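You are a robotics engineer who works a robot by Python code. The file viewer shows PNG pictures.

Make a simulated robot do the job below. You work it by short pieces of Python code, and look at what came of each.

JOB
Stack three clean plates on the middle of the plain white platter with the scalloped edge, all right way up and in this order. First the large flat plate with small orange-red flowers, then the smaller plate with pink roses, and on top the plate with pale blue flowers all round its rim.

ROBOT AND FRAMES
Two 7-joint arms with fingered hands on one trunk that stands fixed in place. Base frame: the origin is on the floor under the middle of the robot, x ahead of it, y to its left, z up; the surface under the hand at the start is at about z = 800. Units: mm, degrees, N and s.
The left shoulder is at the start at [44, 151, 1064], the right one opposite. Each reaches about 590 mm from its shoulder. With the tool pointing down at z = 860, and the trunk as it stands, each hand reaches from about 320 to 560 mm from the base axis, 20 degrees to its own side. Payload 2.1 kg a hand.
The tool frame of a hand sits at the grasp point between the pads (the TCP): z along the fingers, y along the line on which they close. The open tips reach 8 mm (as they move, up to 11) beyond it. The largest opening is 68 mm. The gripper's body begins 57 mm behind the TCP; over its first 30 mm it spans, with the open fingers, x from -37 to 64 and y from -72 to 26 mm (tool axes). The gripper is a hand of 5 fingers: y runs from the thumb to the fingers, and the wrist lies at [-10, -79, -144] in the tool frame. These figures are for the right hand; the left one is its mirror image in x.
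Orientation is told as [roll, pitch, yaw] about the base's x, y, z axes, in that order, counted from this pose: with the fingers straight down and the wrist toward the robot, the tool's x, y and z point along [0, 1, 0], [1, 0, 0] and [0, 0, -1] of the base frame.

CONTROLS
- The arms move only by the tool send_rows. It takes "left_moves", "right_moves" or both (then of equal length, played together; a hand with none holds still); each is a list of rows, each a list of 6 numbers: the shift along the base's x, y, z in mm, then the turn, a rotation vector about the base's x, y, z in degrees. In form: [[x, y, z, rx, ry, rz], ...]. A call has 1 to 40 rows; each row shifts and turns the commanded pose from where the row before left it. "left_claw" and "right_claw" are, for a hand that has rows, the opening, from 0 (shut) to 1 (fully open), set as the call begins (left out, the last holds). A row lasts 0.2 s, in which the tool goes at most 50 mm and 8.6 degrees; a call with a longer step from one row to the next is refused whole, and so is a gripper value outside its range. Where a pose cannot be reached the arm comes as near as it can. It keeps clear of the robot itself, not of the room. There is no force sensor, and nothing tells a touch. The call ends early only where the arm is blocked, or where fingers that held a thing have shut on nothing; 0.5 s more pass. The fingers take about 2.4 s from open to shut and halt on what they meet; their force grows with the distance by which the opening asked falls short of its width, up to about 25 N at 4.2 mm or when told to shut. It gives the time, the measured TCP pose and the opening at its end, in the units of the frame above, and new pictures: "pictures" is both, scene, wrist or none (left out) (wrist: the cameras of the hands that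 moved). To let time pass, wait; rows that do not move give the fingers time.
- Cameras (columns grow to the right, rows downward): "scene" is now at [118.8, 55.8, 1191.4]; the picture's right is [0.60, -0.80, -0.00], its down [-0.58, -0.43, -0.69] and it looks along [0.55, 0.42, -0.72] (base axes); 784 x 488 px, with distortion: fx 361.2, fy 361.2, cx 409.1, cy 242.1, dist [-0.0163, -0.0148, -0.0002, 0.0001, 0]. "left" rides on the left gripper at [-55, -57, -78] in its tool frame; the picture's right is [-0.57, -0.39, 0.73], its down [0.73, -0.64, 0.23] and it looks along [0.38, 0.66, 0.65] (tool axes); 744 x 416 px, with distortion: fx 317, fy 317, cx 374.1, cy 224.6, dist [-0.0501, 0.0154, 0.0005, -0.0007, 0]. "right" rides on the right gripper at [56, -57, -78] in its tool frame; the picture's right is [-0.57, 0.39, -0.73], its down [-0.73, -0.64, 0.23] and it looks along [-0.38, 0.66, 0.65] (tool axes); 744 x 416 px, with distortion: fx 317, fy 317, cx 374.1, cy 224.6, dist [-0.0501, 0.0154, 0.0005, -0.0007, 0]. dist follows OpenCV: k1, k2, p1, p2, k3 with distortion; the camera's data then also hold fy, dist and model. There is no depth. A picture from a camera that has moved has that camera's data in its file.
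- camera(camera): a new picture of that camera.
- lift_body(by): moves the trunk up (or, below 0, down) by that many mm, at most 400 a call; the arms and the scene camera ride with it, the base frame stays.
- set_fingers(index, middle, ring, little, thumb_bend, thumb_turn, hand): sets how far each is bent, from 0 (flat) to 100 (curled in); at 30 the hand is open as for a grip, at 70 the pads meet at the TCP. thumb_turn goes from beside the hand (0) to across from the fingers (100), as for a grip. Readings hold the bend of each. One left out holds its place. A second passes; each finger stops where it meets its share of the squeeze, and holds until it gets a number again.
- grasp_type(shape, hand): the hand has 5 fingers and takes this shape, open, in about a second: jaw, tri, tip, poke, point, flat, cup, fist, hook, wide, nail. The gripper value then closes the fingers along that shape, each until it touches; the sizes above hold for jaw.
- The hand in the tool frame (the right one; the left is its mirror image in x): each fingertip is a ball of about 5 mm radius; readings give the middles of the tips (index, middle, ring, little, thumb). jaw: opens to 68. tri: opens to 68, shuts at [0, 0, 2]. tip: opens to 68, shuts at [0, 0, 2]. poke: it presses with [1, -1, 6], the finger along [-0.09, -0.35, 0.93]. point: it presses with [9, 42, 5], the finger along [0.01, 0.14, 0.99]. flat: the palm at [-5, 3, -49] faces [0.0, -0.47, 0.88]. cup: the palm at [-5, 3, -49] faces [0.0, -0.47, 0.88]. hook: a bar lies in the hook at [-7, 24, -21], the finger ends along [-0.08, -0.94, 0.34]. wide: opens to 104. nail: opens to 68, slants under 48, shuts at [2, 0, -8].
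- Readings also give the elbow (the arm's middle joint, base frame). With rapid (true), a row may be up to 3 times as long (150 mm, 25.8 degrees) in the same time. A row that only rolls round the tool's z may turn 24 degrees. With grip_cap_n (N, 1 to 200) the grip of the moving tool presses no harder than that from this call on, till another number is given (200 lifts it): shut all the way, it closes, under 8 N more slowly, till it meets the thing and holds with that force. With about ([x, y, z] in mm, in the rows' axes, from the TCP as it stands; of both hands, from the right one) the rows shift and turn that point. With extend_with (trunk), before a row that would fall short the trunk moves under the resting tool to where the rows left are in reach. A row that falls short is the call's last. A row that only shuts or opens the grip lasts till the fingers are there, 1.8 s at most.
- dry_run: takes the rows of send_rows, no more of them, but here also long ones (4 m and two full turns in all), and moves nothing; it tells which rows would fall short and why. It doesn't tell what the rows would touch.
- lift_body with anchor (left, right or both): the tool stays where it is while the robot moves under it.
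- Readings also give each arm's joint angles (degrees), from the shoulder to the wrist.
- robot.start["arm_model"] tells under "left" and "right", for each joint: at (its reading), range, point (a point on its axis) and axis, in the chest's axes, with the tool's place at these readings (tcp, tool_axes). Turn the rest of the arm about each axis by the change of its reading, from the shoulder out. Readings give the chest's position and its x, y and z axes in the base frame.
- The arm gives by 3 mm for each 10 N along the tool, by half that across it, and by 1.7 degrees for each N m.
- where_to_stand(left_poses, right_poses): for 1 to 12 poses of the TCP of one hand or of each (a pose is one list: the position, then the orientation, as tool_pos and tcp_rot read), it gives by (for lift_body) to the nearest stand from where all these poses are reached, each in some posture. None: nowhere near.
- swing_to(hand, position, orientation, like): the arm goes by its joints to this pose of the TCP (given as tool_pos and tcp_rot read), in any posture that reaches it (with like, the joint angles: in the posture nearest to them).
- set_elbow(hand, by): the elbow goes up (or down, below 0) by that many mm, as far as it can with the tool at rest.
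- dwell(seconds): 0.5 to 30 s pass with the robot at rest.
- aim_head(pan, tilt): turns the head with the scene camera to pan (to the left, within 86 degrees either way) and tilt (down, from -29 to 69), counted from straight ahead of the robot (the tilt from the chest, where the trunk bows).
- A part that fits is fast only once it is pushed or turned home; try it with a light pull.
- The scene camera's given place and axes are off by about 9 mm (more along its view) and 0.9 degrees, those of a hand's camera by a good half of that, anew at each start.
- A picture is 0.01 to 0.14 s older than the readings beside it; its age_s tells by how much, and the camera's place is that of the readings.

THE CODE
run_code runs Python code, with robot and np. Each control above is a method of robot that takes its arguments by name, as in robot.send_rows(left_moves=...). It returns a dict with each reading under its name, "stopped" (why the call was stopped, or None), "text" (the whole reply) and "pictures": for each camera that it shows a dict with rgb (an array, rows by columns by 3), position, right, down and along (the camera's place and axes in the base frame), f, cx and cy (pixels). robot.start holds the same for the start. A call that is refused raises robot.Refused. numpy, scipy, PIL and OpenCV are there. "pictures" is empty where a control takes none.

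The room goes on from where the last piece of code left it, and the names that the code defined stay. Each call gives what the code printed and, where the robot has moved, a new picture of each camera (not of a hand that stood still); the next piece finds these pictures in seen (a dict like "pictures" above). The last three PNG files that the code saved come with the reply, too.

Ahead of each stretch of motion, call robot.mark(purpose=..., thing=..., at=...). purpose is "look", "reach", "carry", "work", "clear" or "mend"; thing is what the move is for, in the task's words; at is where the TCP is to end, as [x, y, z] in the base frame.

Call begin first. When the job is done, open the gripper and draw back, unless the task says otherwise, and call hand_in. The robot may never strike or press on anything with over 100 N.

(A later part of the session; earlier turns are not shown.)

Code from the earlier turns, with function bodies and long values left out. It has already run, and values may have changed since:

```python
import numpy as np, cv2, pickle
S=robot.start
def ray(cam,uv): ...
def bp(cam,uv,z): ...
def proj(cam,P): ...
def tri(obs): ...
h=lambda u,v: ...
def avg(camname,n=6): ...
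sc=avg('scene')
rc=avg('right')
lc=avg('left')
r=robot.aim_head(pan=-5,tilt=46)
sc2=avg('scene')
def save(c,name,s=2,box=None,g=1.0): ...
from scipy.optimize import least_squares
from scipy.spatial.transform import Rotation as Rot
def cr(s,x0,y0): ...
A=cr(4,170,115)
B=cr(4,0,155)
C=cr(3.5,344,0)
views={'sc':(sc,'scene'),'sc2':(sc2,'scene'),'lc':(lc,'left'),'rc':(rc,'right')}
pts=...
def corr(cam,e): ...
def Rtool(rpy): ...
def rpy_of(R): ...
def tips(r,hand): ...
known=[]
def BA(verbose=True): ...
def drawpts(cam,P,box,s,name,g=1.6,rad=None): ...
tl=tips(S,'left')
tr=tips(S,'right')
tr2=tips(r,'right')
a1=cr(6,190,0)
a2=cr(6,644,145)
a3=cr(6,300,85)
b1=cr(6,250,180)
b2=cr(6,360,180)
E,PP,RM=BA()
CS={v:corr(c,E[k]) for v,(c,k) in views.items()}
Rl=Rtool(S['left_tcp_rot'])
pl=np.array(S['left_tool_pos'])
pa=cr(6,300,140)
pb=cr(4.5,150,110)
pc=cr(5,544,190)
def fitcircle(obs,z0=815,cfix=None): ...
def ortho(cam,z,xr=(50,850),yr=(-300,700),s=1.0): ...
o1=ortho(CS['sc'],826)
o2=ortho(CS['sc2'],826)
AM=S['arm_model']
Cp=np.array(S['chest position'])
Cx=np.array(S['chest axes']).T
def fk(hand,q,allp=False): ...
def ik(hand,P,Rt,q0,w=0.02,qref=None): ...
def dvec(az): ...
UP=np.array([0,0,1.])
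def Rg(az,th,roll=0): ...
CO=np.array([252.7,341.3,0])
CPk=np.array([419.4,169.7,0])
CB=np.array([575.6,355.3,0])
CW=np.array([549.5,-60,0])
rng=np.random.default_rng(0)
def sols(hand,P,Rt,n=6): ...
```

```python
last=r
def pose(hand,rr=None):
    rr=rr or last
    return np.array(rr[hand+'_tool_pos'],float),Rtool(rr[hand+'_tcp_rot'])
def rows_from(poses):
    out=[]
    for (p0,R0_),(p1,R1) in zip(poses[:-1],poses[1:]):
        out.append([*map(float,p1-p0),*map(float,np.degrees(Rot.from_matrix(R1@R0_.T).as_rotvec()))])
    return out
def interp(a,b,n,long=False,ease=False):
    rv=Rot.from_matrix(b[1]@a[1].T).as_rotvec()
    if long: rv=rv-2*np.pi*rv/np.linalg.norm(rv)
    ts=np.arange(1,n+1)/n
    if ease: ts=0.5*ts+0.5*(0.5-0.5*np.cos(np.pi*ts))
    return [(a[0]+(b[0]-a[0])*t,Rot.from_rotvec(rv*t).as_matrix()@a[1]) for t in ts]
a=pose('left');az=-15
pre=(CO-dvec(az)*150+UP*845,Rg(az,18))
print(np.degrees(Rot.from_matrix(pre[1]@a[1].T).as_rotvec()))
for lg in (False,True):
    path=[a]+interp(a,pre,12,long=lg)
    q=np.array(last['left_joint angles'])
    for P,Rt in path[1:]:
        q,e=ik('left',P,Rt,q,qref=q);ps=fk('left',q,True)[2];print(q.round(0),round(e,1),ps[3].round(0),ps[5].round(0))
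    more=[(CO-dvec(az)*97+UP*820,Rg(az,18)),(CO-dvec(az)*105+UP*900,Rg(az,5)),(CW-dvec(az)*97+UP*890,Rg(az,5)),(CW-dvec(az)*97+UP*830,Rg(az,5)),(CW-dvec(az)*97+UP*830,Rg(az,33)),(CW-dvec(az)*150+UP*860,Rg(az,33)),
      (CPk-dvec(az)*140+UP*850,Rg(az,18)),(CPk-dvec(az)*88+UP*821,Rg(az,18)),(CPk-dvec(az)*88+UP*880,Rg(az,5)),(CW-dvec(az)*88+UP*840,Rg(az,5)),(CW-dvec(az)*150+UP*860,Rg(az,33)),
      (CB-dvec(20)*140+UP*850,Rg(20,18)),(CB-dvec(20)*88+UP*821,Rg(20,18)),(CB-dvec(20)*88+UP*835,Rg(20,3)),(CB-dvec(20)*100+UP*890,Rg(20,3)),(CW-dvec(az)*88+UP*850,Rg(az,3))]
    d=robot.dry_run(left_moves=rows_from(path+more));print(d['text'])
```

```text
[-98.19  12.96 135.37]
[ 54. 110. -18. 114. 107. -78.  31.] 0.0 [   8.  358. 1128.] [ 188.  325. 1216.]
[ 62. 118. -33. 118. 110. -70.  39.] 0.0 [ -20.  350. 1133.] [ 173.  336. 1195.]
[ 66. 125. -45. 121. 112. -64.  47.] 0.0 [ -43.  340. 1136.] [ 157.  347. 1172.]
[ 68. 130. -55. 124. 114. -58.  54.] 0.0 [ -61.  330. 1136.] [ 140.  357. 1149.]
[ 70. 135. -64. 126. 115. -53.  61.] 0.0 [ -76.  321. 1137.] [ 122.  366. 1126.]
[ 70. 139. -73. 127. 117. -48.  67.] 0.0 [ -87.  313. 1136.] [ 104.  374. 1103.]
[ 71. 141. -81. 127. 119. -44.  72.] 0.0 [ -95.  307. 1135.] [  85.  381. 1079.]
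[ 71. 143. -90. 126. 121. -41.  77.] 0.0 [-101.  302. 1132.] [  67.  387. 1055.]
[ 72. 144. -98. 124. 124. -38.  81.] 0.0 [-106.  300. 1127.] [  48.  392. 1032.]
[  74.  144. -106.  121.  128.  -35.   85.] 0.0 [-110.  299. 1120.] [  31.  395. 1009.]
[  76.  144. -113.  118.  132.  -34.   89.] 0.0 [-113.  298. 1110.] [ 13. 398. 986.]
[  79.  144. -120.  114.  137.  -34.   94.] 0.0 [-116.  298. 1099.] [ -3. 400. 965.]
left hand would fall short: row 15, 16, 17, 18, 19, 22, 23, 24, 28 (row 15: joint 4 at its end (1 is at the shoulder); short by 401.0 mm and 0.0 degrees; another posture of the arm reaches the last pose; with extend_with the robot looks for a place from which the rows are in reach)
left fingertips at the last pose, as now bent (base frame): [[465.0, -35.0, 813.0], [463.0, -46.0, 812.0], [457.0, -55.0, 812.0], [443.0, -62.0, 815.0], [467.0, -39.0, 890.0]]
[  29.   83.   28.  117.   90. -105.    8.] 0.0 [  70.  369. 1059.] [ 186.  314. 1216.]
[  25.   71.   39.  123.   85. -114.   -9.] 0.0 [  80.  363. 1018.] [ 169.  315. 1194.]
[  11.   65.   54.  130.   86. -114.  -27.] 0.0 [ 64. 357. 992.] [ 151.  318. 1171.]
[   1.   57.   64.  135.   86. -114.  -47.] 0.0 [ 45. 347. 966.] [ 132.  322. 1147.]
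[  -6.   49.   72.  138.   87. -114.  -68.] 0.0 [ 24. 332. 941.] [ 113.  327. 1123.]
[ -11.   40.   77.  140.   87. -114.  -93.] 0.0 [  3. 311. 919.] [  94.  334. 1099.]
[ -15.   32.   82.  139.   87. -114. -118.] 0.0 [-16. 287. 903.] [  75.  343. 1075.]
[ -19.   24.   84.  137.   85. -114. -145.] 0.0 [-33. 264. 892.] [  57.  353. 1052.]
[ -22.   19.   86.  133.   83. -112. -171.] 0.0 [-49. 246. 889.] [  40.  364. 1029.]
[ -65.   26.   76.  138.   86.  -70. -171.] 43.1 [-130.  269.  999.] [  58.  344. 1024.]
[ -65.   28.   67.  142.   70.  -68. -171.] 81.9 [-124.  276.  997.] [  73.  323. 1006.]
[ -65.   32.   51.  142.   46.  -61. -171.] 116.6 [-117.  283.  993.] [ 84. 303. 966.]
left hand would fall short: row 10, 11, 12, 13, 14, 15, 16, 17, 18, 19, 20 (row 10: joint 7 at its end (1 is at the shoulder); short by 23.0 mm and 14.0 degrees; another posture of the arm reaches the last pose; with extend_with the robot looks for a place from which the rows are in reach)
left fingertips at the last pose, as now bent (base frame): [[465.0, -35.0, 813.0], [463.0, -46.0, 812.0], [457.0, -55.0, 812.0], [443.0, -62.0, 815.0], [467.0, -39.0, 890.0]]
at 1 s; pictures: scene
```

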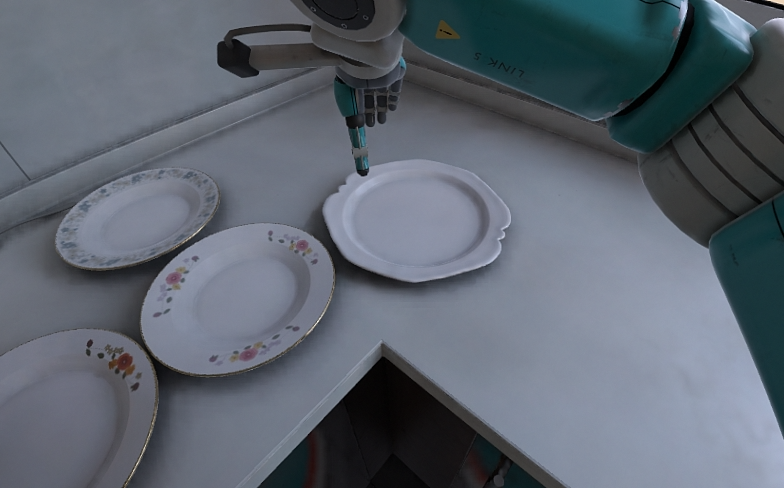

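```python
def simq(hand,path,q,show=True,sub=3):
    q=np.array(q,float)
    for i,(a_,b_) in enumerate(zip(path[:-1],path[1:])):
        n=max(1,int(np.ceil(np.linalg.norm(b_[0]-a_[0])/40)))
        em=0
        for P,Rt in interp(a_,b_,n):
            q,e=ik(hand,P,Rt,q,qref=q);em=max(e,em)
        ps=fk(hand,q,True)[2]
        if show: print(i+1,q.round(0),round(em,1),'elb',ps[3].round(0),'wr',ps[5].round(0))
    return q
def G(c,az,rr,z,th): return (np.array([c[0],c[1],0])-dvec(az)*rr+UP*z,Rg(az,th))
for az in (-15,):
    pre=G(CO,az,150,845,18)
    path=[a]+interp(a,pre,6)
    more=[G(CO,az,97,820,18),G(CO,az,105,900,5),G([420,290],az,97,900,5),G([520,130],az,97,900,5),G(CW,az,97,890,5),G(CW,az,97,830,5),G(CW,az,97,830,33),G(CW,az,150,860,33),
      G([450,80],az,140,880,25),G(CPk,az,140,850,18),G(CPk,az,88,821,18),G(CPk,az,88,880,5),G([520,100],az,88,880,5),G(CW,az,88,840,5),G(CW,az,150,860,33),G([550,170],0,140,870,25),
      G(CB,20,140,850,18),G(CB,20,88,821,18),G(CB,20,88,835,3),G(CB,20,100,890,3),G(CW,az,88,850,3)]
    simq('left',path+more,last['left_joint angles'])
    d=robot.dry_run(left_moves=rows_from(path+more));print(d['text']);print(d.keys())
q=np.array([0,30,0,144,0,0,0.]);ps=fk('left',q,True)[2];print(np.linalg.norm(ps[5]-ps[1]))
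q[3]=2;ps=fk('left',q,True)[2];print(np.linalg.norm(ps[5]-ps[1]))
```

```text
1 [ 62. 118. -33. 118. 110. -70.  39.] 0.0 elb [ -20.  350. 1133.] wr [ 173.  336. 1195.]
2 [ 68. 130. -55. 124. 114. -58.  54.] 0.0 elb [ -61.  330. 1136.] wr [ 140.  357. 1149.]
3 [ 70. 139. -73. 127. 117. -48.  67.] 0.0 elb [ -87.  313. 1136.] wr [ 104.  374. 1103.]
4 [ 71. 143. -90. 126. 121. -41.  77.] 0.0 elb [-101.  302. 1132.] wr [  67.  387. 1055.]
5 [  74.  144. -106.  121.  128.  -35.   85.] 0.0 elb [-110.  299. 1120.] wr [  31.  395. 1009.]
6 [  79.  144. -120.  114.  137.  -34.   94.] 0.0 elb [-116.  298. 1099.] wr [ -3. 400. 965.]
7 [  77.  129. -122.  116.  135.  -18.  102.] 0.0 elb [ -76.  333. 1092.] wr [ 48. 386. 940.]
8 [  80.  146. -111.  120.  148.  -35.   91.] 0.0 elb [-121.  293. 1101.] wr [ 17. 394. 991.]
9 [ 20. 112. -53. 121. 156.   2. 116.] 0.0 elb [  43.  361. 1128.] wr [192. 341. 991.]
10 [-47. 146.  11. 117. 163.  28. 149.] 17.8 elb [ 205.  269. 1156.] wr [290. 201. 984.]
11 [-65. 146.  39. 111. 163.  25. 140.] 117.9 elb [ 229.  260. 1108.] wr [308. 130. 973.]
12 [-65. 146.  35. 112. 163.  24. 141.] 134.3 elb [ 229.  261. 1107.] wr [301. 140. 960.]
13 [-65. 146.  40.  96. 141. -16. 171.] 152.0 elb [ 230.  260. 1108.] wr [352. 153. 986.]
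14 [-65. 146.  40.  99. 142. -16. 171.] 140.1 elb [ 230.  260. 1108.] wr [343. 147. 983.]
15 [-38. 146.  -0. 142. 163.  30. 148.] 118.0 elb [ 187.  273. 1178.] wr [208. 193. 993.]
16 [-41. 141. -14. 143. 157.  42. 144.] 33.8 elb [ 182.  292. 1161.] wr [176. 229. 968.]
17 [-54. 146.  -1. 129. 163.  38. 147.] 2.8 elb [ 212.  273. 1134.] wr [223. 215. 940.]
18 [-41. 140.  -6. 139. 157.  47. 145.] 0.0 elb [ 181.  294. 1159.] wr [200. 218. 971.]
19 [-57. 146.  20. 112. 163.  31. 146.] 30.7 elb [ 220.  266. 1126.] wr [298. 182. 958.]
20 [-65. 146.  36. 110. 163.  22. 141.] 134.6 elb [ 229.  261. 1107.] wr [307. 139. 964.]
21 [-65. 146.  34. 109. 163.   4. 151.] 136.5 elb [ 229.  261. 1108.] wr [310. 146. 962.]
22 [-45. 146.   6. 111. 163.   8. 164.] 119.0 elb [ 201.  271. 1160.] wr [302. 227. 989.]
23 [-55. 143.   0.  89. 163.   7. 171.] 50.8 elb [ 207.  283. 1128.] wr [327. 300. 964.]
24 [-65. 144.   8.  71. 163.  -3. 171.] 43.4 elb [ 220.  277. 1099.] wr [361. 309. 956.]
25 [-65. 143.   7.  79. 163.  18. 171.] 37.6 elb [ 219.  279. 1098.] wr [343. 299. 939.]
26 [-56. 143.   3.  84. 163.  18. 171.] 34.4 elb [ 211.  280. 1125.] wr [341. 300. 971.]
27 [-65. 146.  37. 110. 163.  24. 140.] 130.3 elb [ 229.  261. 1107.] wr [307. 136. 966.]
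left hand would fall short: row 11, 12, 13, 14, 15, 16, 17, 18, 19, 20, 21, 22, 27 (row 11: the arm would meet the robot's body; short by 71.0 mm and 0.0 degrees; another posture of the arm reaches the last pose; with extend_with the robot looks for a place from which the rows are in reach)
left fingertips at the last pose, as now bent (base frame): [[464.0, -35.0, 813.0], [462.0, -46.0, 812.0], [457.0, -55.0, 812.0], [443.0, -62.0, 815.0], [466.0, -39.0, 890.0]]
dict_keys(['stopped', 'text', 'left hand would fall short', 'left fingertips at the last pose, as now bent (base frame)', 'pictures'])
178.80879305721749
420.8404376551141
at 1 s; pictures: scene
```

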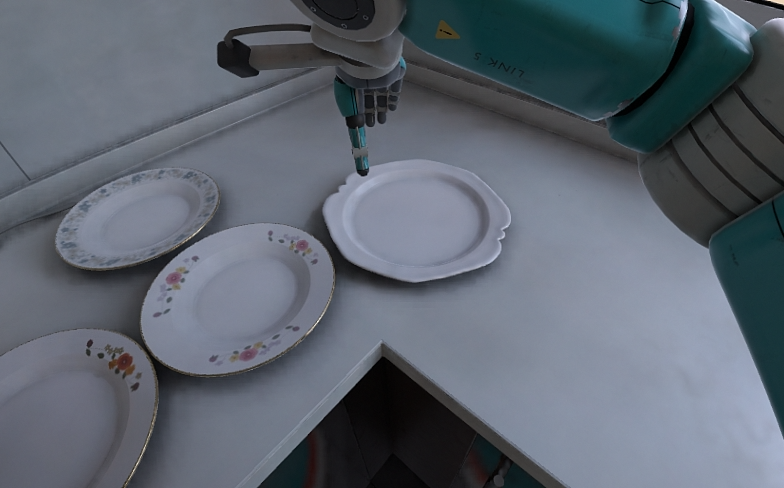

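```python
def ik_elb(hand,P,Rt,q0,ez):
    def f(q):
        p,R,ps=fk(hand,q,True)
        return np.concatenate([p-P,Rot.from_matrix(R@Rt.T).as_rotvec()*200,[(ps[3][2]-ez)*0.3],(q-q0)*0.002])
    s=least_squares(f,q0,max_nfev=60);return s.x,np.linalg.norm(s.fun[:6])
for nm,g,q0 in [('or-15',G(CO,-15,97,820,18),[-45,40,40,115,-100,70,-50]),('or-30',G(CO,-30,97,820,18),[-45,40,40,115,-100,70,-50]),('or0',G(CO,0,97,820,18),[-45,40,40,115,-100,70,-50]),('mid',G([420,290],-15,97,890,5),[-20,60,0,120,-110,60,-20]),('mid2',G([520,130],-15,97,890,5),[30,40,-30,110,-120,60,0]),('pl5',G(CW,-15,97,830,5),[60,6,-60,80,-127,68,42]),('pl33',G(CW,-15,97,830,33),[60,6,-60,80,-127,68,42]),('pl-35',G(CW,-35,97,830,15),[60,6,-60,80,-127,68,42]),('pink',G(CPk,-15,88,821,18),[20,30,-30,120,-127,68,10]),('blue',G(CB,10,88,821,18),[58,48,-48,49,-111,48,-9])]:
    q=np.array(q0,float)
    for ez in (920,960,1000,1040,1080):
        q,e=ik_elb('left',*g,q,ez);print(nm,ez,q.round(0),round(e,1),fk('left',q,True)[2][3].round(0))
```

```text
or-15 920 [ -41.   19.   64.  116. -102.   80.  -55.] 0.0 [-95. 242. 920.]
or-15 960 [-54.  25.  59. 116. -94.  65. -53.] 0.0 [-113.  264.  960.]
or-15 1000 [-67.  32.  56. 116. -86.  51. -52.] 0.0 [-118.  285. 1000.]
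or-15 1040 [-80.  40.  55. 116. -76.  37. -56.] 0.0 [-110.  307. 1040.]
or-15 1080 [-97.  48.  56. 116. -57.  22. -68.] 0.0 [ -87.  327. 1080.]
or-30 920 [-33.  30.  65.  98. -98.  90. -72.] 0.0 [-60. 280. 920.]
or-30 960 [-48.  37.  60.  98. -85.  75. -72.] 0.0 [-81. 299. 960.]
or-30 1000 [-63.  44.  57.  98. -73.  61. -75.] 0.0 [ -86.  317. 1000.]
or-30 1040 [-79.  51.  56.  98. -58.  49. -82.] 0.0 [ -77.  334. 1040.]
or-30 1080 [-101.   59.   60.   98.  -33.   37.  -98.] 0.0 [ -51.  349. 1080.]
or0 920 [ -45.    8.   60.  131. -114.   71.  -35.] 0.0 [-113.  204.  920.]
or0 960 [ -57.   16.   55.  131. -111.   57.  -29.] 0.0 [-132.  231.  960.]
or0 1000 [ -69.   24.   51.  131. -109.   43.  -22.] 0.0 [-137.  259. 1000.]
or0 1040 [ -81.   33.   50.  131. -111.   29.  -14.] 0.0 [-128.  287. 1040.]
or0 1080 [ -96.   43.   51.  131. -124.   15.    6.] 0.0 [-103.  315. 1080.]
mid 920 [ -18.   43.   37.  120. -112.   66.  -18.] 0.0 [  1. 311. 920.]
mid 960 [ -31.   54.   37.  120. -108.   52.  -12.] 0.0 [-10. 337. 960.]
mid 1000 [ -46.   64.   43.  120. -105.   39.   -7.] 0.0 [ -10.  354. 1000.]
mid 1040 [ -71.   72.   57.  120. -103.   27.   -1.] 0.0 [  -1.  365. 1040.]
mid 1080 [-113.   75.   90.  120. -105.   14.    8.] 0.0 [  16.  369. 1080.]
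mid2 920 [  30.   43.  -27.  117. -148.   68.   25.] 0.0 [132. 291. 920.]
mid2 960 [  42.   54.  -46.  117. -146.   60.   39.] 0.0 [143. 317. 960.]
mid2 1000 [  62.   61.  -71.  117. -146.   52.   53.] 0.0 [ 155.  329. 1000.]
mid2 1040 [  87.   61. -102.  117. -148.   45.   67.] 0.0 [ 168.  331. 1040.]
mid2 1080 [ 109.   56. -129.  117. -154.   39.   84.] 0.0 [ 182.  321. 1080.]
pl5 920 [  52.    8.  -66.   82. -172.   63.   54.] 0.0 [209. 160. 920.]
pl5 960 [  67.   12.  -88.   82. -163.   60.   72.] 0.0 [236. 171. 960.]
pl5 1000 [  81.   10. -107.   82. -156.   55.   88.] 0.0 [ 253.  165. 1000.]
pl5 1040 [  93.    4. -126.   82. -150.   48.  105.] 0.0 [ 262.  145. 1040.]
pl5 1080 [ 106.  -10. -149.   82. -147.   37.  130.] 0.0 [ 257.  100. 1080.]
pl33 920 [  49.  -20.  -20.   62. -184.   89.   12.] 1.7 [200.  69. 934.]
pl33 960 [  64.   -3.  -56.   60. -147.   83.   34.] 0.0 [234. 118. 960.]
pl33 1000 [  78.    2.  -85.   60. -122.   71.   46.] 0.0 [ 253.  133. 1000.]
pl33 1040 [  92.    0. -110.   60. -100.   57.   52.] 0.0 [ 261.  128. 1040.]
pl33 1080 [ 105.   -9. -139.   60.  -69.   39.   50.] 0.0 [ 257.  100. 1080.]
pl-35 920 [  50.   12.  -46.   78. -146.   65.    7.] 0.0 [207. 178. 920.]
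pl-35 960 [  65.   20.  -72.   78. -134.   53.   23.] 0.0 [229. 204. 960.]
pl-35 1000 [  79.   22.  -95.   78. -125.   42.   36.] 0.0 [ 246.  208. 1000.]
pl-35 1040 [  93.   18. -118.   78. -119.   30.   49.] 0.0 [ 257.  196. 1040.]
pl-35 1080 [ 105.    7. -142.   78. -120.   14.   72.] 0.0 [ 262.  164. 1080.]
pink 920 [  -1.   51.  -11.  129. -145.   68.   23.] 0.0 [ 50. 316. 920.]
pink 960 [   8.   64.  -27.  129. -146.   59.   37.] 0.0 [ 69. 343. 960.]
pink 1000 [  34.   74.  -59.  129. -148.   51.   52.] 0.0 [  92.  355. 1000.]
pink 1040 [  87.   75. -118.  129. -154.   44.   69.] 0.0 [ 120.  356. 1040.]
pink 1080 [ 116.   64. -154.  129. -165.   39.   91.] 0.0 [ 152.  342. 1080.]
blue 920 [  47.   17.   19.   58. -171.   68.  -16.] 0.5 [196. 224. 925.]
blue 960 [  51.   43.  -35.   58. -133.   54.   12.] 0.0 [179. 289. 960.]
blue 1000 [  70.   51.  -78.   58. -113.   41.   24.] 0.0 [ 186.  306. 1000.]
blue 1040 [  92.   48. -124.   58.  -90.   25.   30.] 0.0 [ 203.  300. 1040.]
blue 1080 [ 106.   25. -184.   58.   49.   11.  -62.] 0.6 [ 242.  246. 1075.]
at 1 s; pictures: none, as the robot has not moved
```

```python
az=-15
hov=G(CO,az,150,925,22)
qh,e=ik_elb('left',*hov,np.array([-47,22,61,116,-98,72,-54.]),975);print(qh.round(0),e)
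q0=np.array(last['left_joint angles'])
for t in np.linspace(0,1,9):
    p,R_,ps=fk('left',q0+(qh-q0)*t,True);print(p.round(0),ps[3].round(0),ps[5].round(0),rpy_of(R_).round(0))
camT={'right':(np.array([56,-57,-78.]),np.array([[-0.57,0.39,-0.73],[-0.73,-0.64,0.23],[-0.38,0.66,0.65]]).T)}
for hnd,c in (('left',lc),('right',rc)):
    p,R_=pose(hnd,S);cc=corr(c,E[hnd]);camT[hnd]=(R_.T@(cc['position']-p),R_.T@np.stack([cc['right'],cc['down'],cc['along']],1))
def camat(hnd,p,R_):
    c=dict(rc);c['position']=p+R_@camT[hnd][0];c['right'],c['down'],c['along']=(R_@camT[hnd][1]).T;return c
qr0=np.array(last['right_joint angles'])
def f(q):
    p,R_,ps=fk('right',q,True);c=camat('right',p,R_)
    tgt=np.array([505,-50,835.]);d=tgt-c['position'];d/=np.linalg.norm(d)
    return np.concatenate([(c['position']-[400,-330,960])*[.2,.3,.3],(ray(c,(215,180))[0]-d)*300,(q-qr0)*.15,[max(0,p[1]+270),max(0,905-p[2])]])
s=least_squares(f,qr0);pR,RR,ps=fk('right',s.x,True);c=camat('right',pR,RR)
print(s.x.round(0),pR,rpy_of(RR),c['position'],ps[3],ps[5]);print(proj(c,[[452,-35,830],[549,-60,830],[660,-90,830],[549,-190,825],[380,-20,870]]))
print(robot.dry_run(right_moves=rows_from([pose('right'),(pR,RR)]))['text'])
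```

```text
[-56.  23.  92. 122. -82.  95. -48.] 7.662131329595137e-05
[ 278.  301. 1097.] [  47.  365. 1116.] [ 198.  311. 1240.] [-0. -0.  0.]
[ 350.  322. 1120.] [  62.  369. 1082.] [ 212.  320. 1210.] [ 12. -28.  -8.]
[ 379.  351. 1159.] [  65.  369. 1046.] [ 217.  334. 1176.] [ 41. -48. -26.]
[ 364.  377. 1191.] [  54.  364. 1010.] [ 209.  352. 1140.] [ 89. -49. -58.]
[ 323.  382. 1200.] [ 30. 353. 979.] [ 189.  371. 1104.] [121. -30. -70.]
[ 285.  363. 1172.] [ -4. 337. 958.] [ 156.  388. 1072.] [137.  -1. -64.]
[ 257.  345. 1104.] [-44. 317. 950.] [ 112.  400. 1050.] [147.  33. -54.]
[ 211.  352. 1007.] [-86. 291. 955.] [  59.  404. 1042.] [150.  71. -49.]
[108. 380. 925.] [-124.  261.  975.] [   5.  397. 1052.] [ -0.  68. 165.]
[  58.   52.  -35.   39.  -62.   91. -128.] [ 394.17 -268.06  904.21] [92.79 62.06  1.83] [ 417.22 -349.11  975.75] [ 170.65 -314.59  991.59] [ 346.68 -412.85  966.21]
[[230.94 233.75]
 [208.46 132.43]
 [181.65   3.43]
 [283.3   51.16]
 [210.4  318.95]]
every row is in reach
right fingertips at the last pose, as now bent (base frame): [[414.0, -267.0, 875.0], [404.0, -266.0, 869.0], [395.0, -269.0, 863.0], [385.0, -281.0, 860.0], [374.0, -269.0, 941.0]]
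at 1 s; pictures: scene
```

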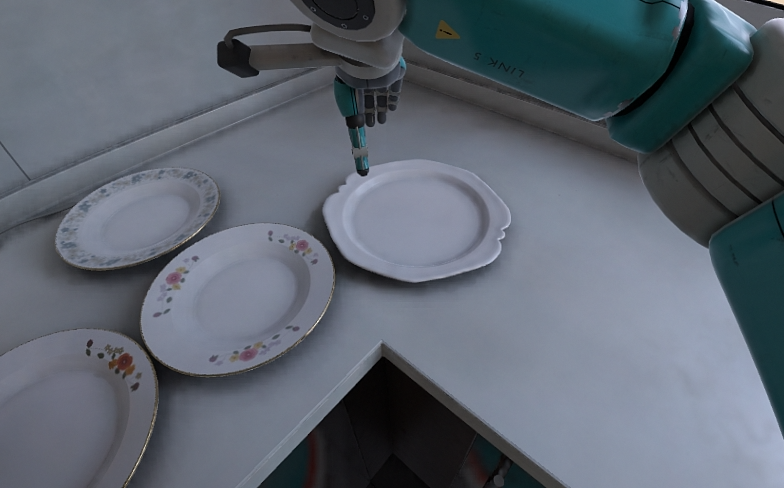

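```python
def st(r,hands=('left',)):
    global last
    last=r
    print('t',r['time'],'stopped',r['stopped'])
    for hn in hands:
        p,R_=pose(hn,r);z=R_[:,2]
        print(hn,p,'az %.1f th %.1f roll %.1f'%(np.degrees(np.arctan2(z[1],z[0])),np.degrees(-np.arcsin(z[2])),np.degrees(np.arcsin(R_[2,0]))),'w',r[hn+'_gripper_width'],'bend',r[hn+'_bend'])
        print('  tips',r[hn+'_fingertips']);print('  q',r[hn+'_joint angles'],'elbow',r[hn+'_elbow'],'chest',r['chest position'])
hov=G(CO,az,150,915,22)
robot.mark(purpose='reach',thing='large flat plate with small orange-red flowers',at=[159,366,820])
r=robot.swing_to(hand='left',position=[float(v) for v in hov[0]],orientation=[float(v) for v in rpy_of(hov[1])],like=[-54,23,88,121,-84,92,-49])
st(r)
r=robot.aim_head(pan=55,tilt=50);st(r)
```

```text
t 5.9 stopped None
left [108.9 380.5 914.9] az -15.2 th 22.1 roll 0.3 w 67.9 bend [30.0, 30.0, 30.0, 30.0, 30.0, 97.0]
  tips [[-3.7, 37.7, 2.2], [7.2, 38.8, 2.4], [17.9, 38.8, -0.6], [28.3, 38.2, -12.5], [0.0, -39.3, 0.9]]
  q [-54.9, 22.2, 90.5, 121.5, -82.8, 94.1, -49.0] elbow [-124.8, 256.5, 969.9] chest [25.7, 1.7, 1066.2]
t 7.6 stopped None
left [108.9 380.6 914.9] az -15.1 th 22.1 roll 0.3 w 67.9 bend [30.0, 30.0, 30.0, 30.0, 30.0, 97.0]
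  tips [[-3.7, 37.7, 2.2], [7.2, 38.8, 2.4], [17.9, 38.8, -0.6], [28.3, 38.2, -12.5], [0.0, -39.3, 0.9]]
  q [-54.9, 22.2, 90.5, 121.6, -82.8, 94.1, -48.9] elbow [-124.8, 256.5, 969.9] chest [25.6, 1.9, 1066.2]
at 8 s; pictures: scene, left
```

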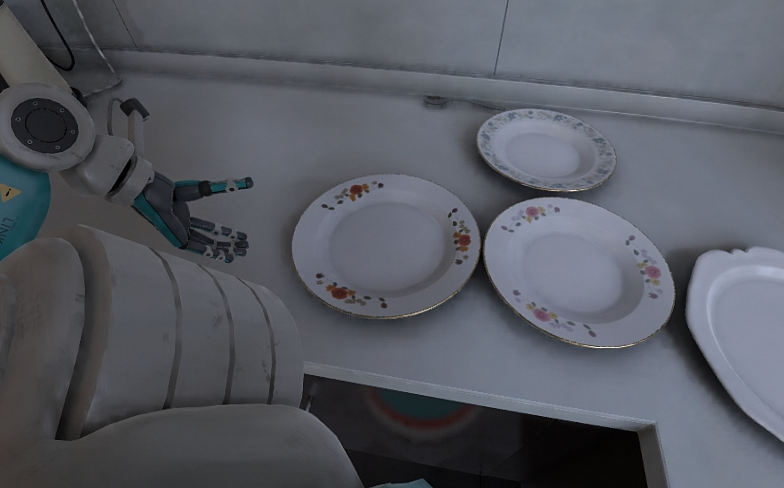

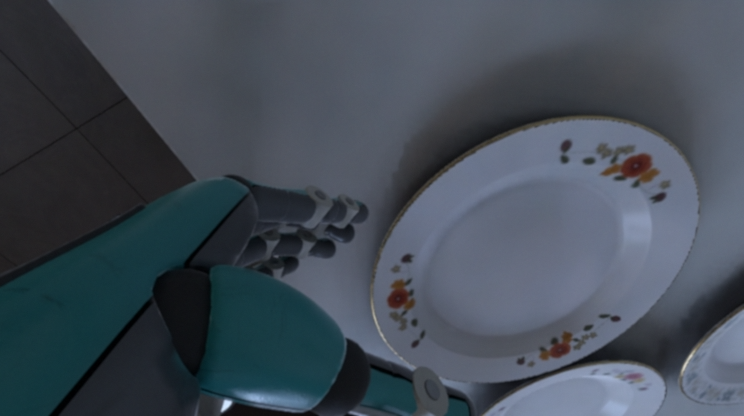

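```python
sc3=avg('scene');lc3=avg('left');r3=robot.camera(camera='left');st(r3)
def circ(c,n=48):
    t=np.linspace(0,2*np.pi,n,endpoint=False);return np.stack([c[0]+c[3]*np.cos(t),c[1]+c[3]*np.sin(t),np.full(n,c[2])],1)
drawpts(corr(lc3,E['left']),np.vstack([circ(RM['o'],24)]),(344,96,744,416),4,'a.png',g=1.9)
drawpts(corr(sc3,E['scene']),np.vstack([circ(RM['o'],24),tips(r3,'left')]),(120,150,520,350),4,'b.png',g=1.9)
save(lc3,'c.png',s=4,box=(0,0,400,300),g=2.2)
```

```text
Traceback (most recent call last):
  File "code14", line 2, in <module>
    sc3=avg('scene');lc3=avg('left');r3=robot.camera(camera='left');st(r3)
                                                                    ~~^^^^
  File "code13", line 5, in st
    print('t',r['time'],'stopped',r['stopped'])
              ~^^^^^^^^
KeyError: 'time'
at 8 s; pictures: none, as the robot has not moved
```

```python
last=r;r3=r
def circ(c,n=48):
    t=np.linspace(0,2*np.pi,n,endpoint=False);return np.stack([c[0]+c[3]*np.cos(t),c[1]+c[3]*np.sin(t),np.full(n,c[2])],1)
drawpts(corr(lc3,E['left']),np.vstack([circ(RM['o'],24)]),(344,96,744,416),4,'a.png',g=1.9)
drawpts(corr(sc3,E['scene']),np.vstack([circ(RM['o'],24),tips(r3,'left')]),(120,150,520,350),4,'b.png',g=1.9)
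save(lc3,'c.png',s=4,box=(0,0,400,300),g=2.2)
```

```text
at 8 s; pictures: a.png, b.png, c.png
```

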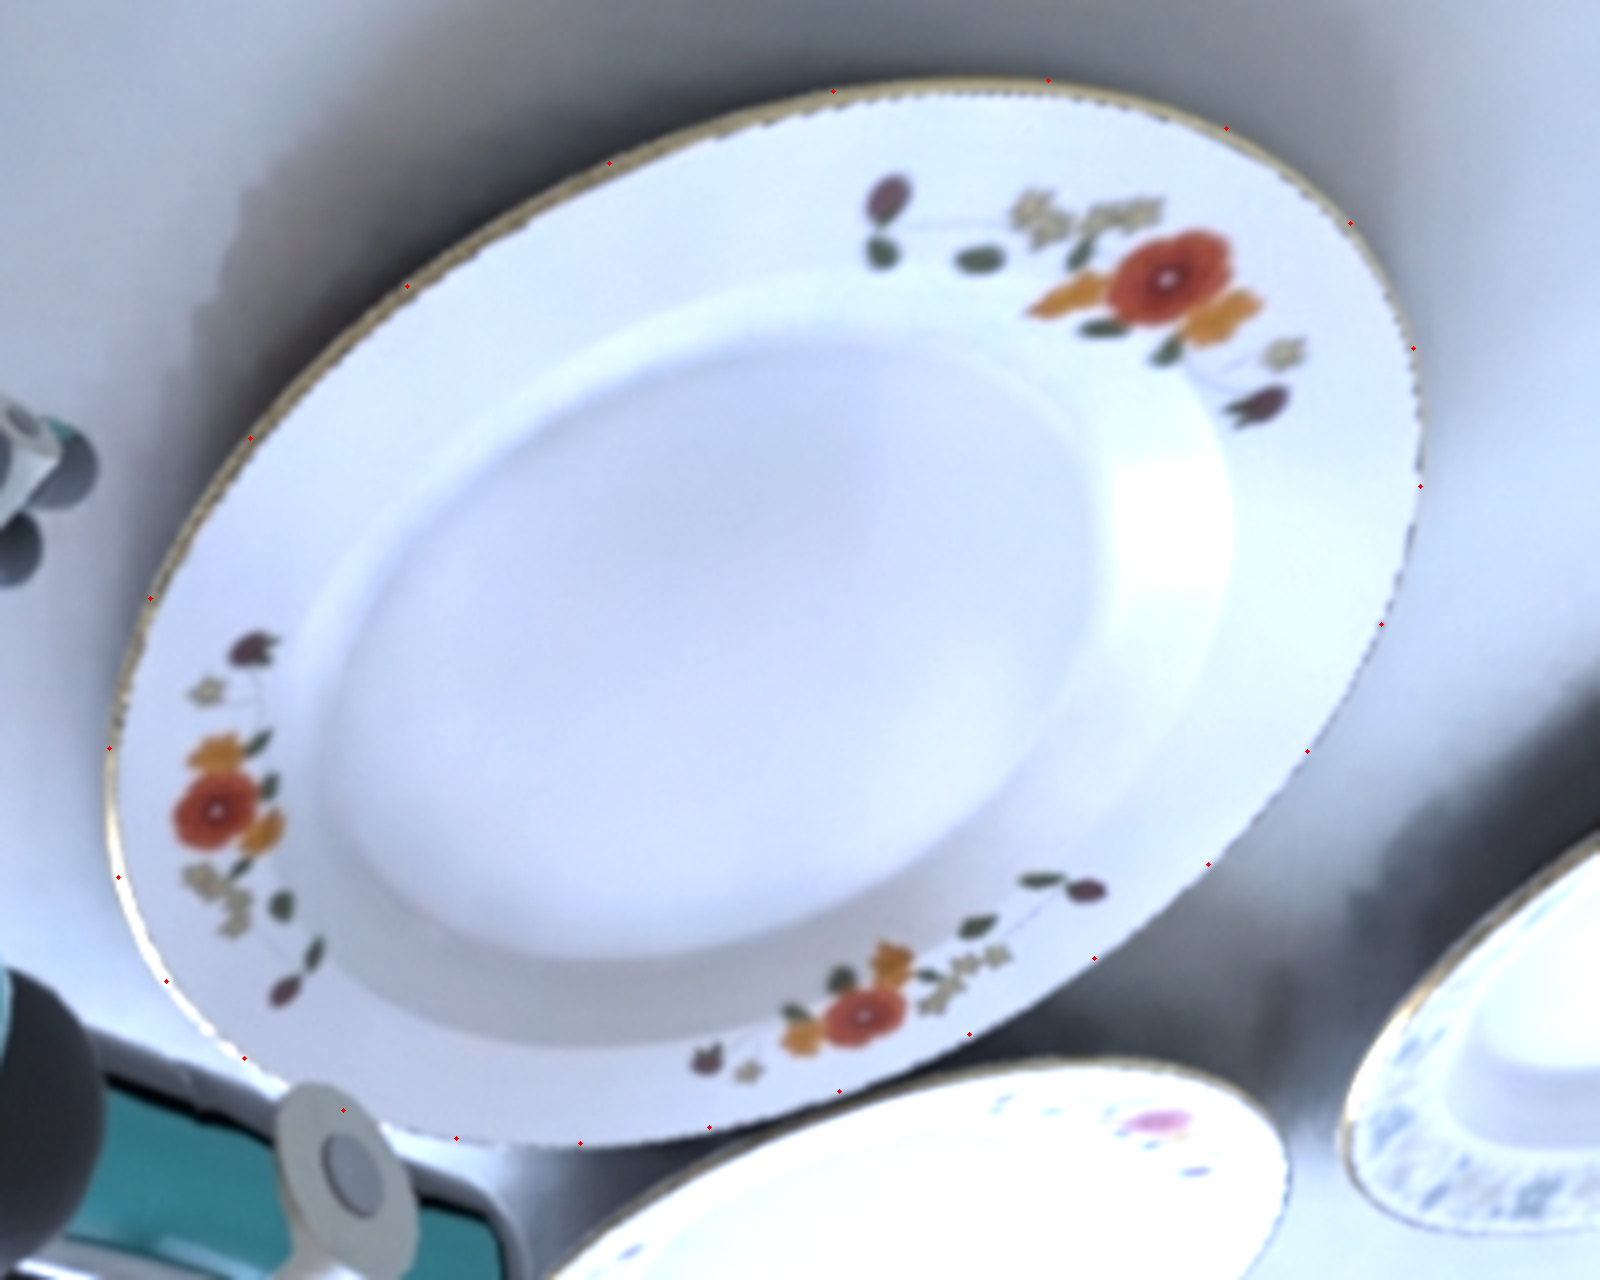

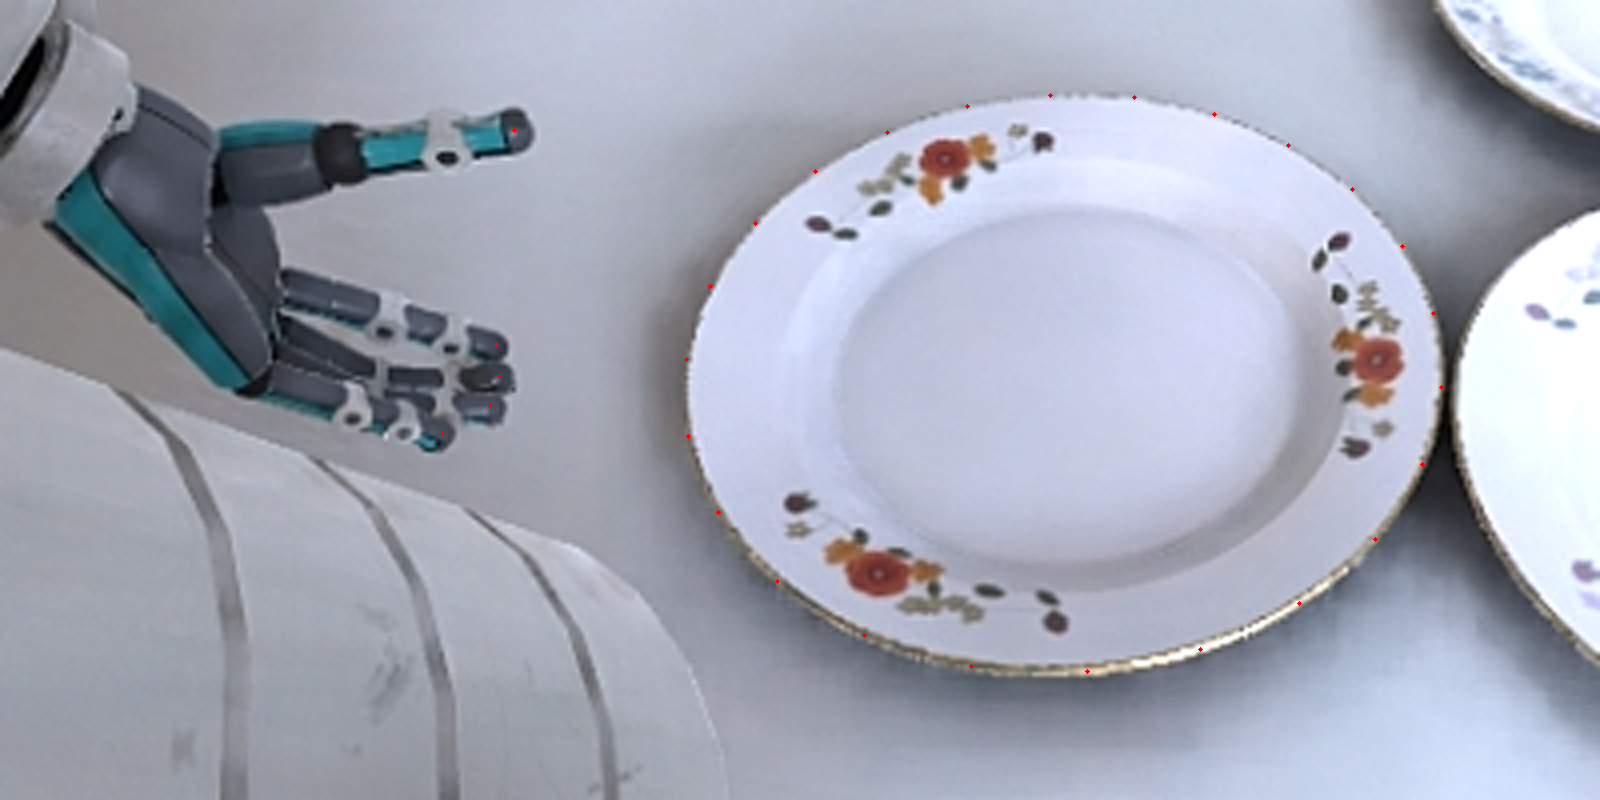

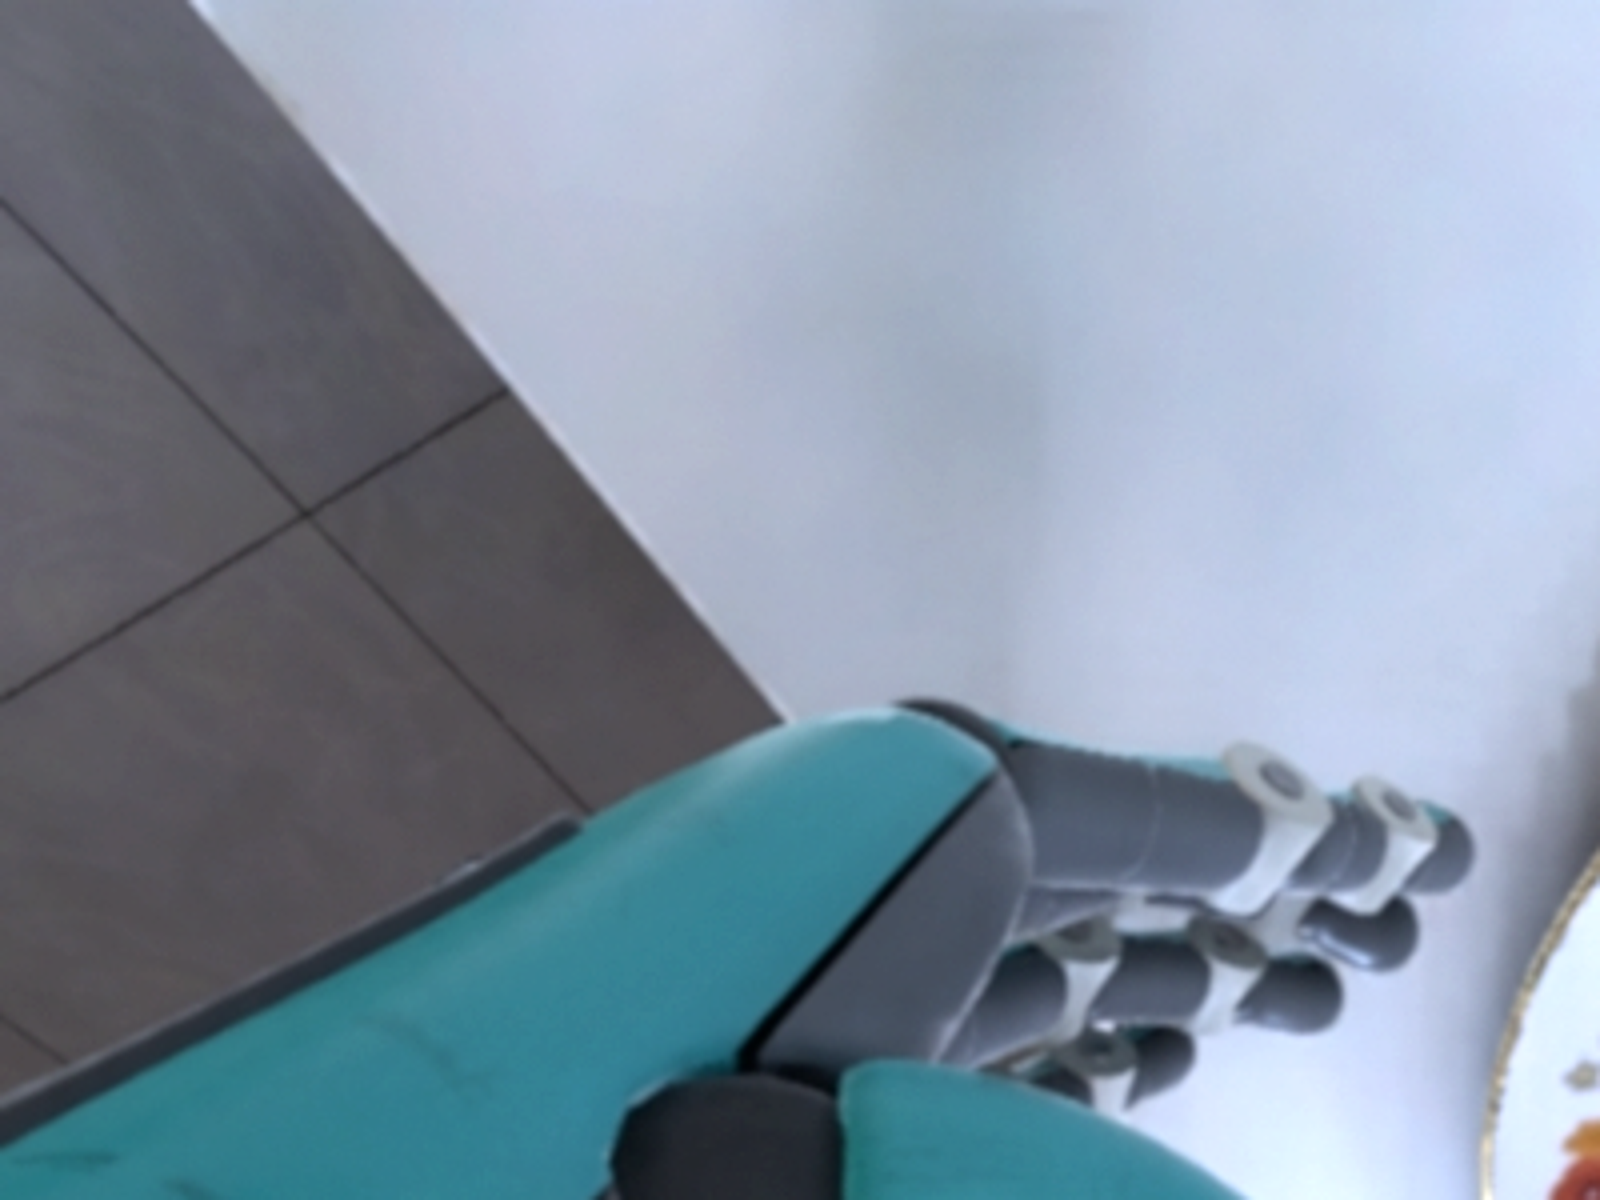

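```python
D=cr(4,344,96);F=cr(4,120,150);Hh=cr(4,0,0)
views['lc3']=(lc3,'left');views['sc3']=(sc3,'scene')
for n,l,s_ in [('oA',(864,1016),(1378,360)),('oA_bud',(1087,890),(1339,241)),('oA_leaf',(977,926),(1340,293)),('oA_leaf2',(1041,880),(1320,260)),('oA_tul',(708,1060),(1356,447)),('oB',(1167,279),(945,159)),('oB_tul',(1263,405),(1043,141)),('oB_f',(1285,353),(1019,131))]:
    pts[n]['lc3']=D(*l);pts[n]['sc3']=F(*s_)
for n,a_,l,s_ in [('oB_bud',(178,614),(889,197),(818,224)),('oB_leaf',(247,581),(980,260),(881,208)),('oB_leaf2',(211,617),(882,253),(846,234)),('oC',(310,973),(216,810),(878,573)),('oC_bud',(513,970),(285,992),(1056,622)),('oC_leaf',(436,958),(282,906),(990,591)),('oC_leaf2',(499,947),(315,955),(1047,597)),('oC_tul',(207,921),(252,650),(799,503))]:
    pts[n]={'sc':A(*a_),'lc3':D(*l),'sc3':F(*s_)}
t3=tips(r3,'left')
known+= [('sc3',t3[0],F(493,346),.7),('sc3',t3[1],F(498,378),.7),('sc3',t3[2],F(490,407),.7),('sc3',t3[4],F(515,132),.7)]
E,PP,RM=BA()
CS={v:corr(c,E[k]) for v,(c,k) in views.items()}
for z in (796,800,804):
    print(z,bp(CS['lc3'],[Hh(195,5),Hh(500,378),Hh(780,712)],z)[:,:2].sum(1),bp(CS['sc'],[h(1147,785),h(340,900),h(700,850)],z)[:,:2].sum(1))
p3,R3=pose('left',r3)
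for n,u1,u2 in [('mid PIP',F(378,375),Hh(1165,880)),('ring PIP idx side',F(372,392),Hh(1078,935))]:
    P,e=tri([(CS['sc3'],u1),(CS['lc3'],u2)]);print(n,R3.T@(P-p3),e)
def intool(cam,uv,p,R_,x):
    o=R_.T@(cam['position']-p);d=R_.T@ray(cam,uv)[0];return o+d*(x-o[0])/d[0]
for n,uv,x in [('idx PIP',F(384,330),0),('idx DIP',F(451,348),0.5),('mid PIP',F(378,376),7),('mid DIP',F(452,376),7),('lit PIP',F(352,418),35.5),('lit DIP',F(403,433),33.5),('lit MCP',F(255,380),33),('knuckle back',F(235,388),36),('th IP',F(448,157),5),('th MCP',F(342,153),-2),('th CMC',F(205,165),-4)]:
    print(n,intool(CS['sc3'],uv,p3,R3,x))
```

```text
rms 0.6074031612038179
{'scene': array([ 1.8 ,  1.79,  3.63, -0.1 ,  0.44, -0.31]), 'left': array([-2.  ,  0.79,  4.65, -0.14,  0.3 , -0.3 ]), 'right': array([ 0.59, -0.9 ,  2.82, -0.01,  0.1 ,  0.22])}
o [252.82 341.26 825.44 122.1 ] [0.47 0.71 0.98 0.39]
p [419.84 169.86 827.82 113.37] [0.65 0.36 0.84 0.28]
b [576.02 355.6  826.14 113.68] [1.5  1.   1.26 0.45]
pA [487.69 104.79 823.73] 94.0
pA_bud [515.64 152.47 823.88] 97.4
pA_leaf [500.68 135.18 821.48] 88.0
pA_leaf2 [505.73 151.1  821.66] 87.9
pA_tul [456.93  85.05 823.59] 92.6
pB [443.03 261.5  823.69] 94.5
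pB_bud [388.1  261.59 824.61] 97.1
pB_leaf [410.54 256.45 822.28] 87.1
pB_tul [474.93 244.59 823.85] 92.8
pC [329.65 143.85 824.6 ] 93.9
pC_bud [356.89  96.74 825.14] 96.5
pC_leaf [349.68 118.62 822.68] 86.9
pC_tul [327.54 180.6  824.28] 92.9
oA [331.74 276.75 822.16] 101.9
oA_bud [356.11 325.76 822.74] 104.4
oA_leaf [341.49 307.87 820.41] 94.7
oA_leaf2 [346.03 323.94 820.49] 94.8
oA_tul [303.15 253.99 821.76] 100.7
oB [265.04 441.79 821.84] 101.3
oB_tul [299.43 429.94 822.09] 100.2
oB_f [293.84 438.65 823.33] 105.7
corner [348.04   0.98 801.02] 
notch [615.61  59.04 824.06] 
b1 [668.83 314.96 822.74] 101.3
b2 [597.49 258.54 825.33] 99.4
b3 [511.68 430.86 825.7 ] 99.0
b4 [664.79 401.01 823.89] 99.7
b5 [477.27 355.25 824.  ] 98.8
oB_bud [210.76 437.   822.69] 104.6
oB_leaf [233.61 433.71 820.26] 94.4
oB_leaf2 [217.18 429.31 820.38] 95.0
oC [160.24 297.89 821.91] 102.2
oC_bud [193.62 254.56 822.73] 105.0
oC_leaf [184.09 275.46 819.96] 95.1
oC_leaf2 [196.53 264.14 820.37] 95.5
oC_tul [152.38 333.61 821.48] 100.7
796 [344.68 343.51 344.29] [350.47 351.52 352.72]
800 [348.19 347.05 347.81] [348.69 349.73 350.92]
804 [351.71 350.58 351.33] [346.91 347.94 349.11]
mid PIP [  8.06  36.37 -25.41] [array([ 1.6, -0.7]), array([-4.6, -0.9])]
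ring PIP idx side [ 15.76  35.74 -28.46] [array([-0.1,  0. ]), array([0.2, 0. ])]
idx PIP [  0.    28.85 -25.51]
idx DIP [ 0.5  34.84 -9.3 ]
mid PIP [  7.    38.93 -26.83]
mid DIP [ 7.   38.94 -9.15]
lit PIP [ 35.5   23.8  -33.16]
lit DIP [ 33.5   31.81 -21.81]
lit MCP [ 33.    13.04 -53.18]
knuckle back [ 36.    12.53 -57.05]
th IP [  5.   -33.78 -13.43]
th MCP [ -2.   -27.38 -35.49]
th CMC [ -4.   -19.78 -63.39]
at 8 s; pictures: none, as the robot has not moved
```

```python
def G(c,az,rr,z,th,lat=5): return (np.array([c[0],c[1],0])-dvec(az)*rr+dvec(az+90)*lat+UP*z,Rg(az,th))
def chk(rows):
    a=np.array(rows);m=(np.linalg.norm(a[:,:3],axis=1).max(),np.linalg.norm(a[:,3:],axis=1).max());assert m[0]<50 and m[1]<8.6,m;return rows
n=17
a=pose('left');b=G(CO,az,138,828,26)
L=chk(rows_from([a]+interp(a,b,n,ease=True)))
a=pose('right');b=(pR+[0,0,15],RR)
Rr=chk(rows_from([a]+interp(a,b,n,ease=True)))
d=robot.dry_run(left_moves=L,right_moves=Rr);print(d['text'])
if 'every row is in reach' in d['text']:
    r=robot.send_rows(left_moves=L,right_moves=Rr,left_claw=16/68);st(r,('left','right'))
    sc4=avg('scene');lc4=avg('left');r4=r
    drawpts(corr(lc4,E['left']),np.vstack([circ(RM['o'],48),tips(r,'left')]),(150,100,650,416),3,'a.png',g=1.9)
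    drawpts(corr(sc4,E['scene']),np.vstack([circ(RM['o'],24),tips(r,'left')]),(180,180,380,330),7,'b.png',g=1.9)
```

```text
every row is in reach
left fingertips at the last pose, as now bent (base frame): [[106.0, 389.0, 793.0], [104.0, 379.0, 792.0], [99.0, 369.0, 793.0], [85.0, 362.0, 799.0], [137.0, 377.0, 863.0]]
right fingertips at the last pose, as now bent (base frame): [[414.0, -267.0, 890.0], [405.0, -266.0, 884.0], [395.0, -269.0, 878.0], [385.0, -280.0, 875.0], [374.0, -269.0, 956.0]]
t 12.2 stopped None
left [120.5 380.5 827.4] az -14.9 th 25.9 roll -0.3 w 14.7 bend [61.0, 61.0, 60.0, 60.0, 61.0, 100.0]
  tips [[-4.5, 12.4, 2.9], [7.2, 11.7, 3.0], [18.4, 13.7, 0.1], [28.6, 15.6, -7.6], [0.4, -13.1, 1.7]]
  q [-45.7, 18.6, 72.1, 116.2, -101.5, 87.0, -56.5] elbow [-106.4, 244.5, 933.2] chest [26.2, 0.5, 1065.1]
right [ 392.3 -268.2  922.4] az 89.3 th -1.2 roll 28.0 w 67.8 bend [30.0, 30.0, 30.0, 30.0, 30.0, 97.0]
  tips [[3.6, 38.3, 2.1], [-7.0, 39.1, 3.1], [-17.0, 38.6, -0.5], [-28.0, 37.4, -13.1], [0.0, -38.5, 1.4]]
  q [61.7, 59.3, -48.1, 47.1, -50.8, 86.4, -125.0] elbow [157.4, -328.3, 1006.9] chest [26.2, 0.5, 1065.1]
at 12 s; pictures: scene, right, left, a.png, b.png
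```

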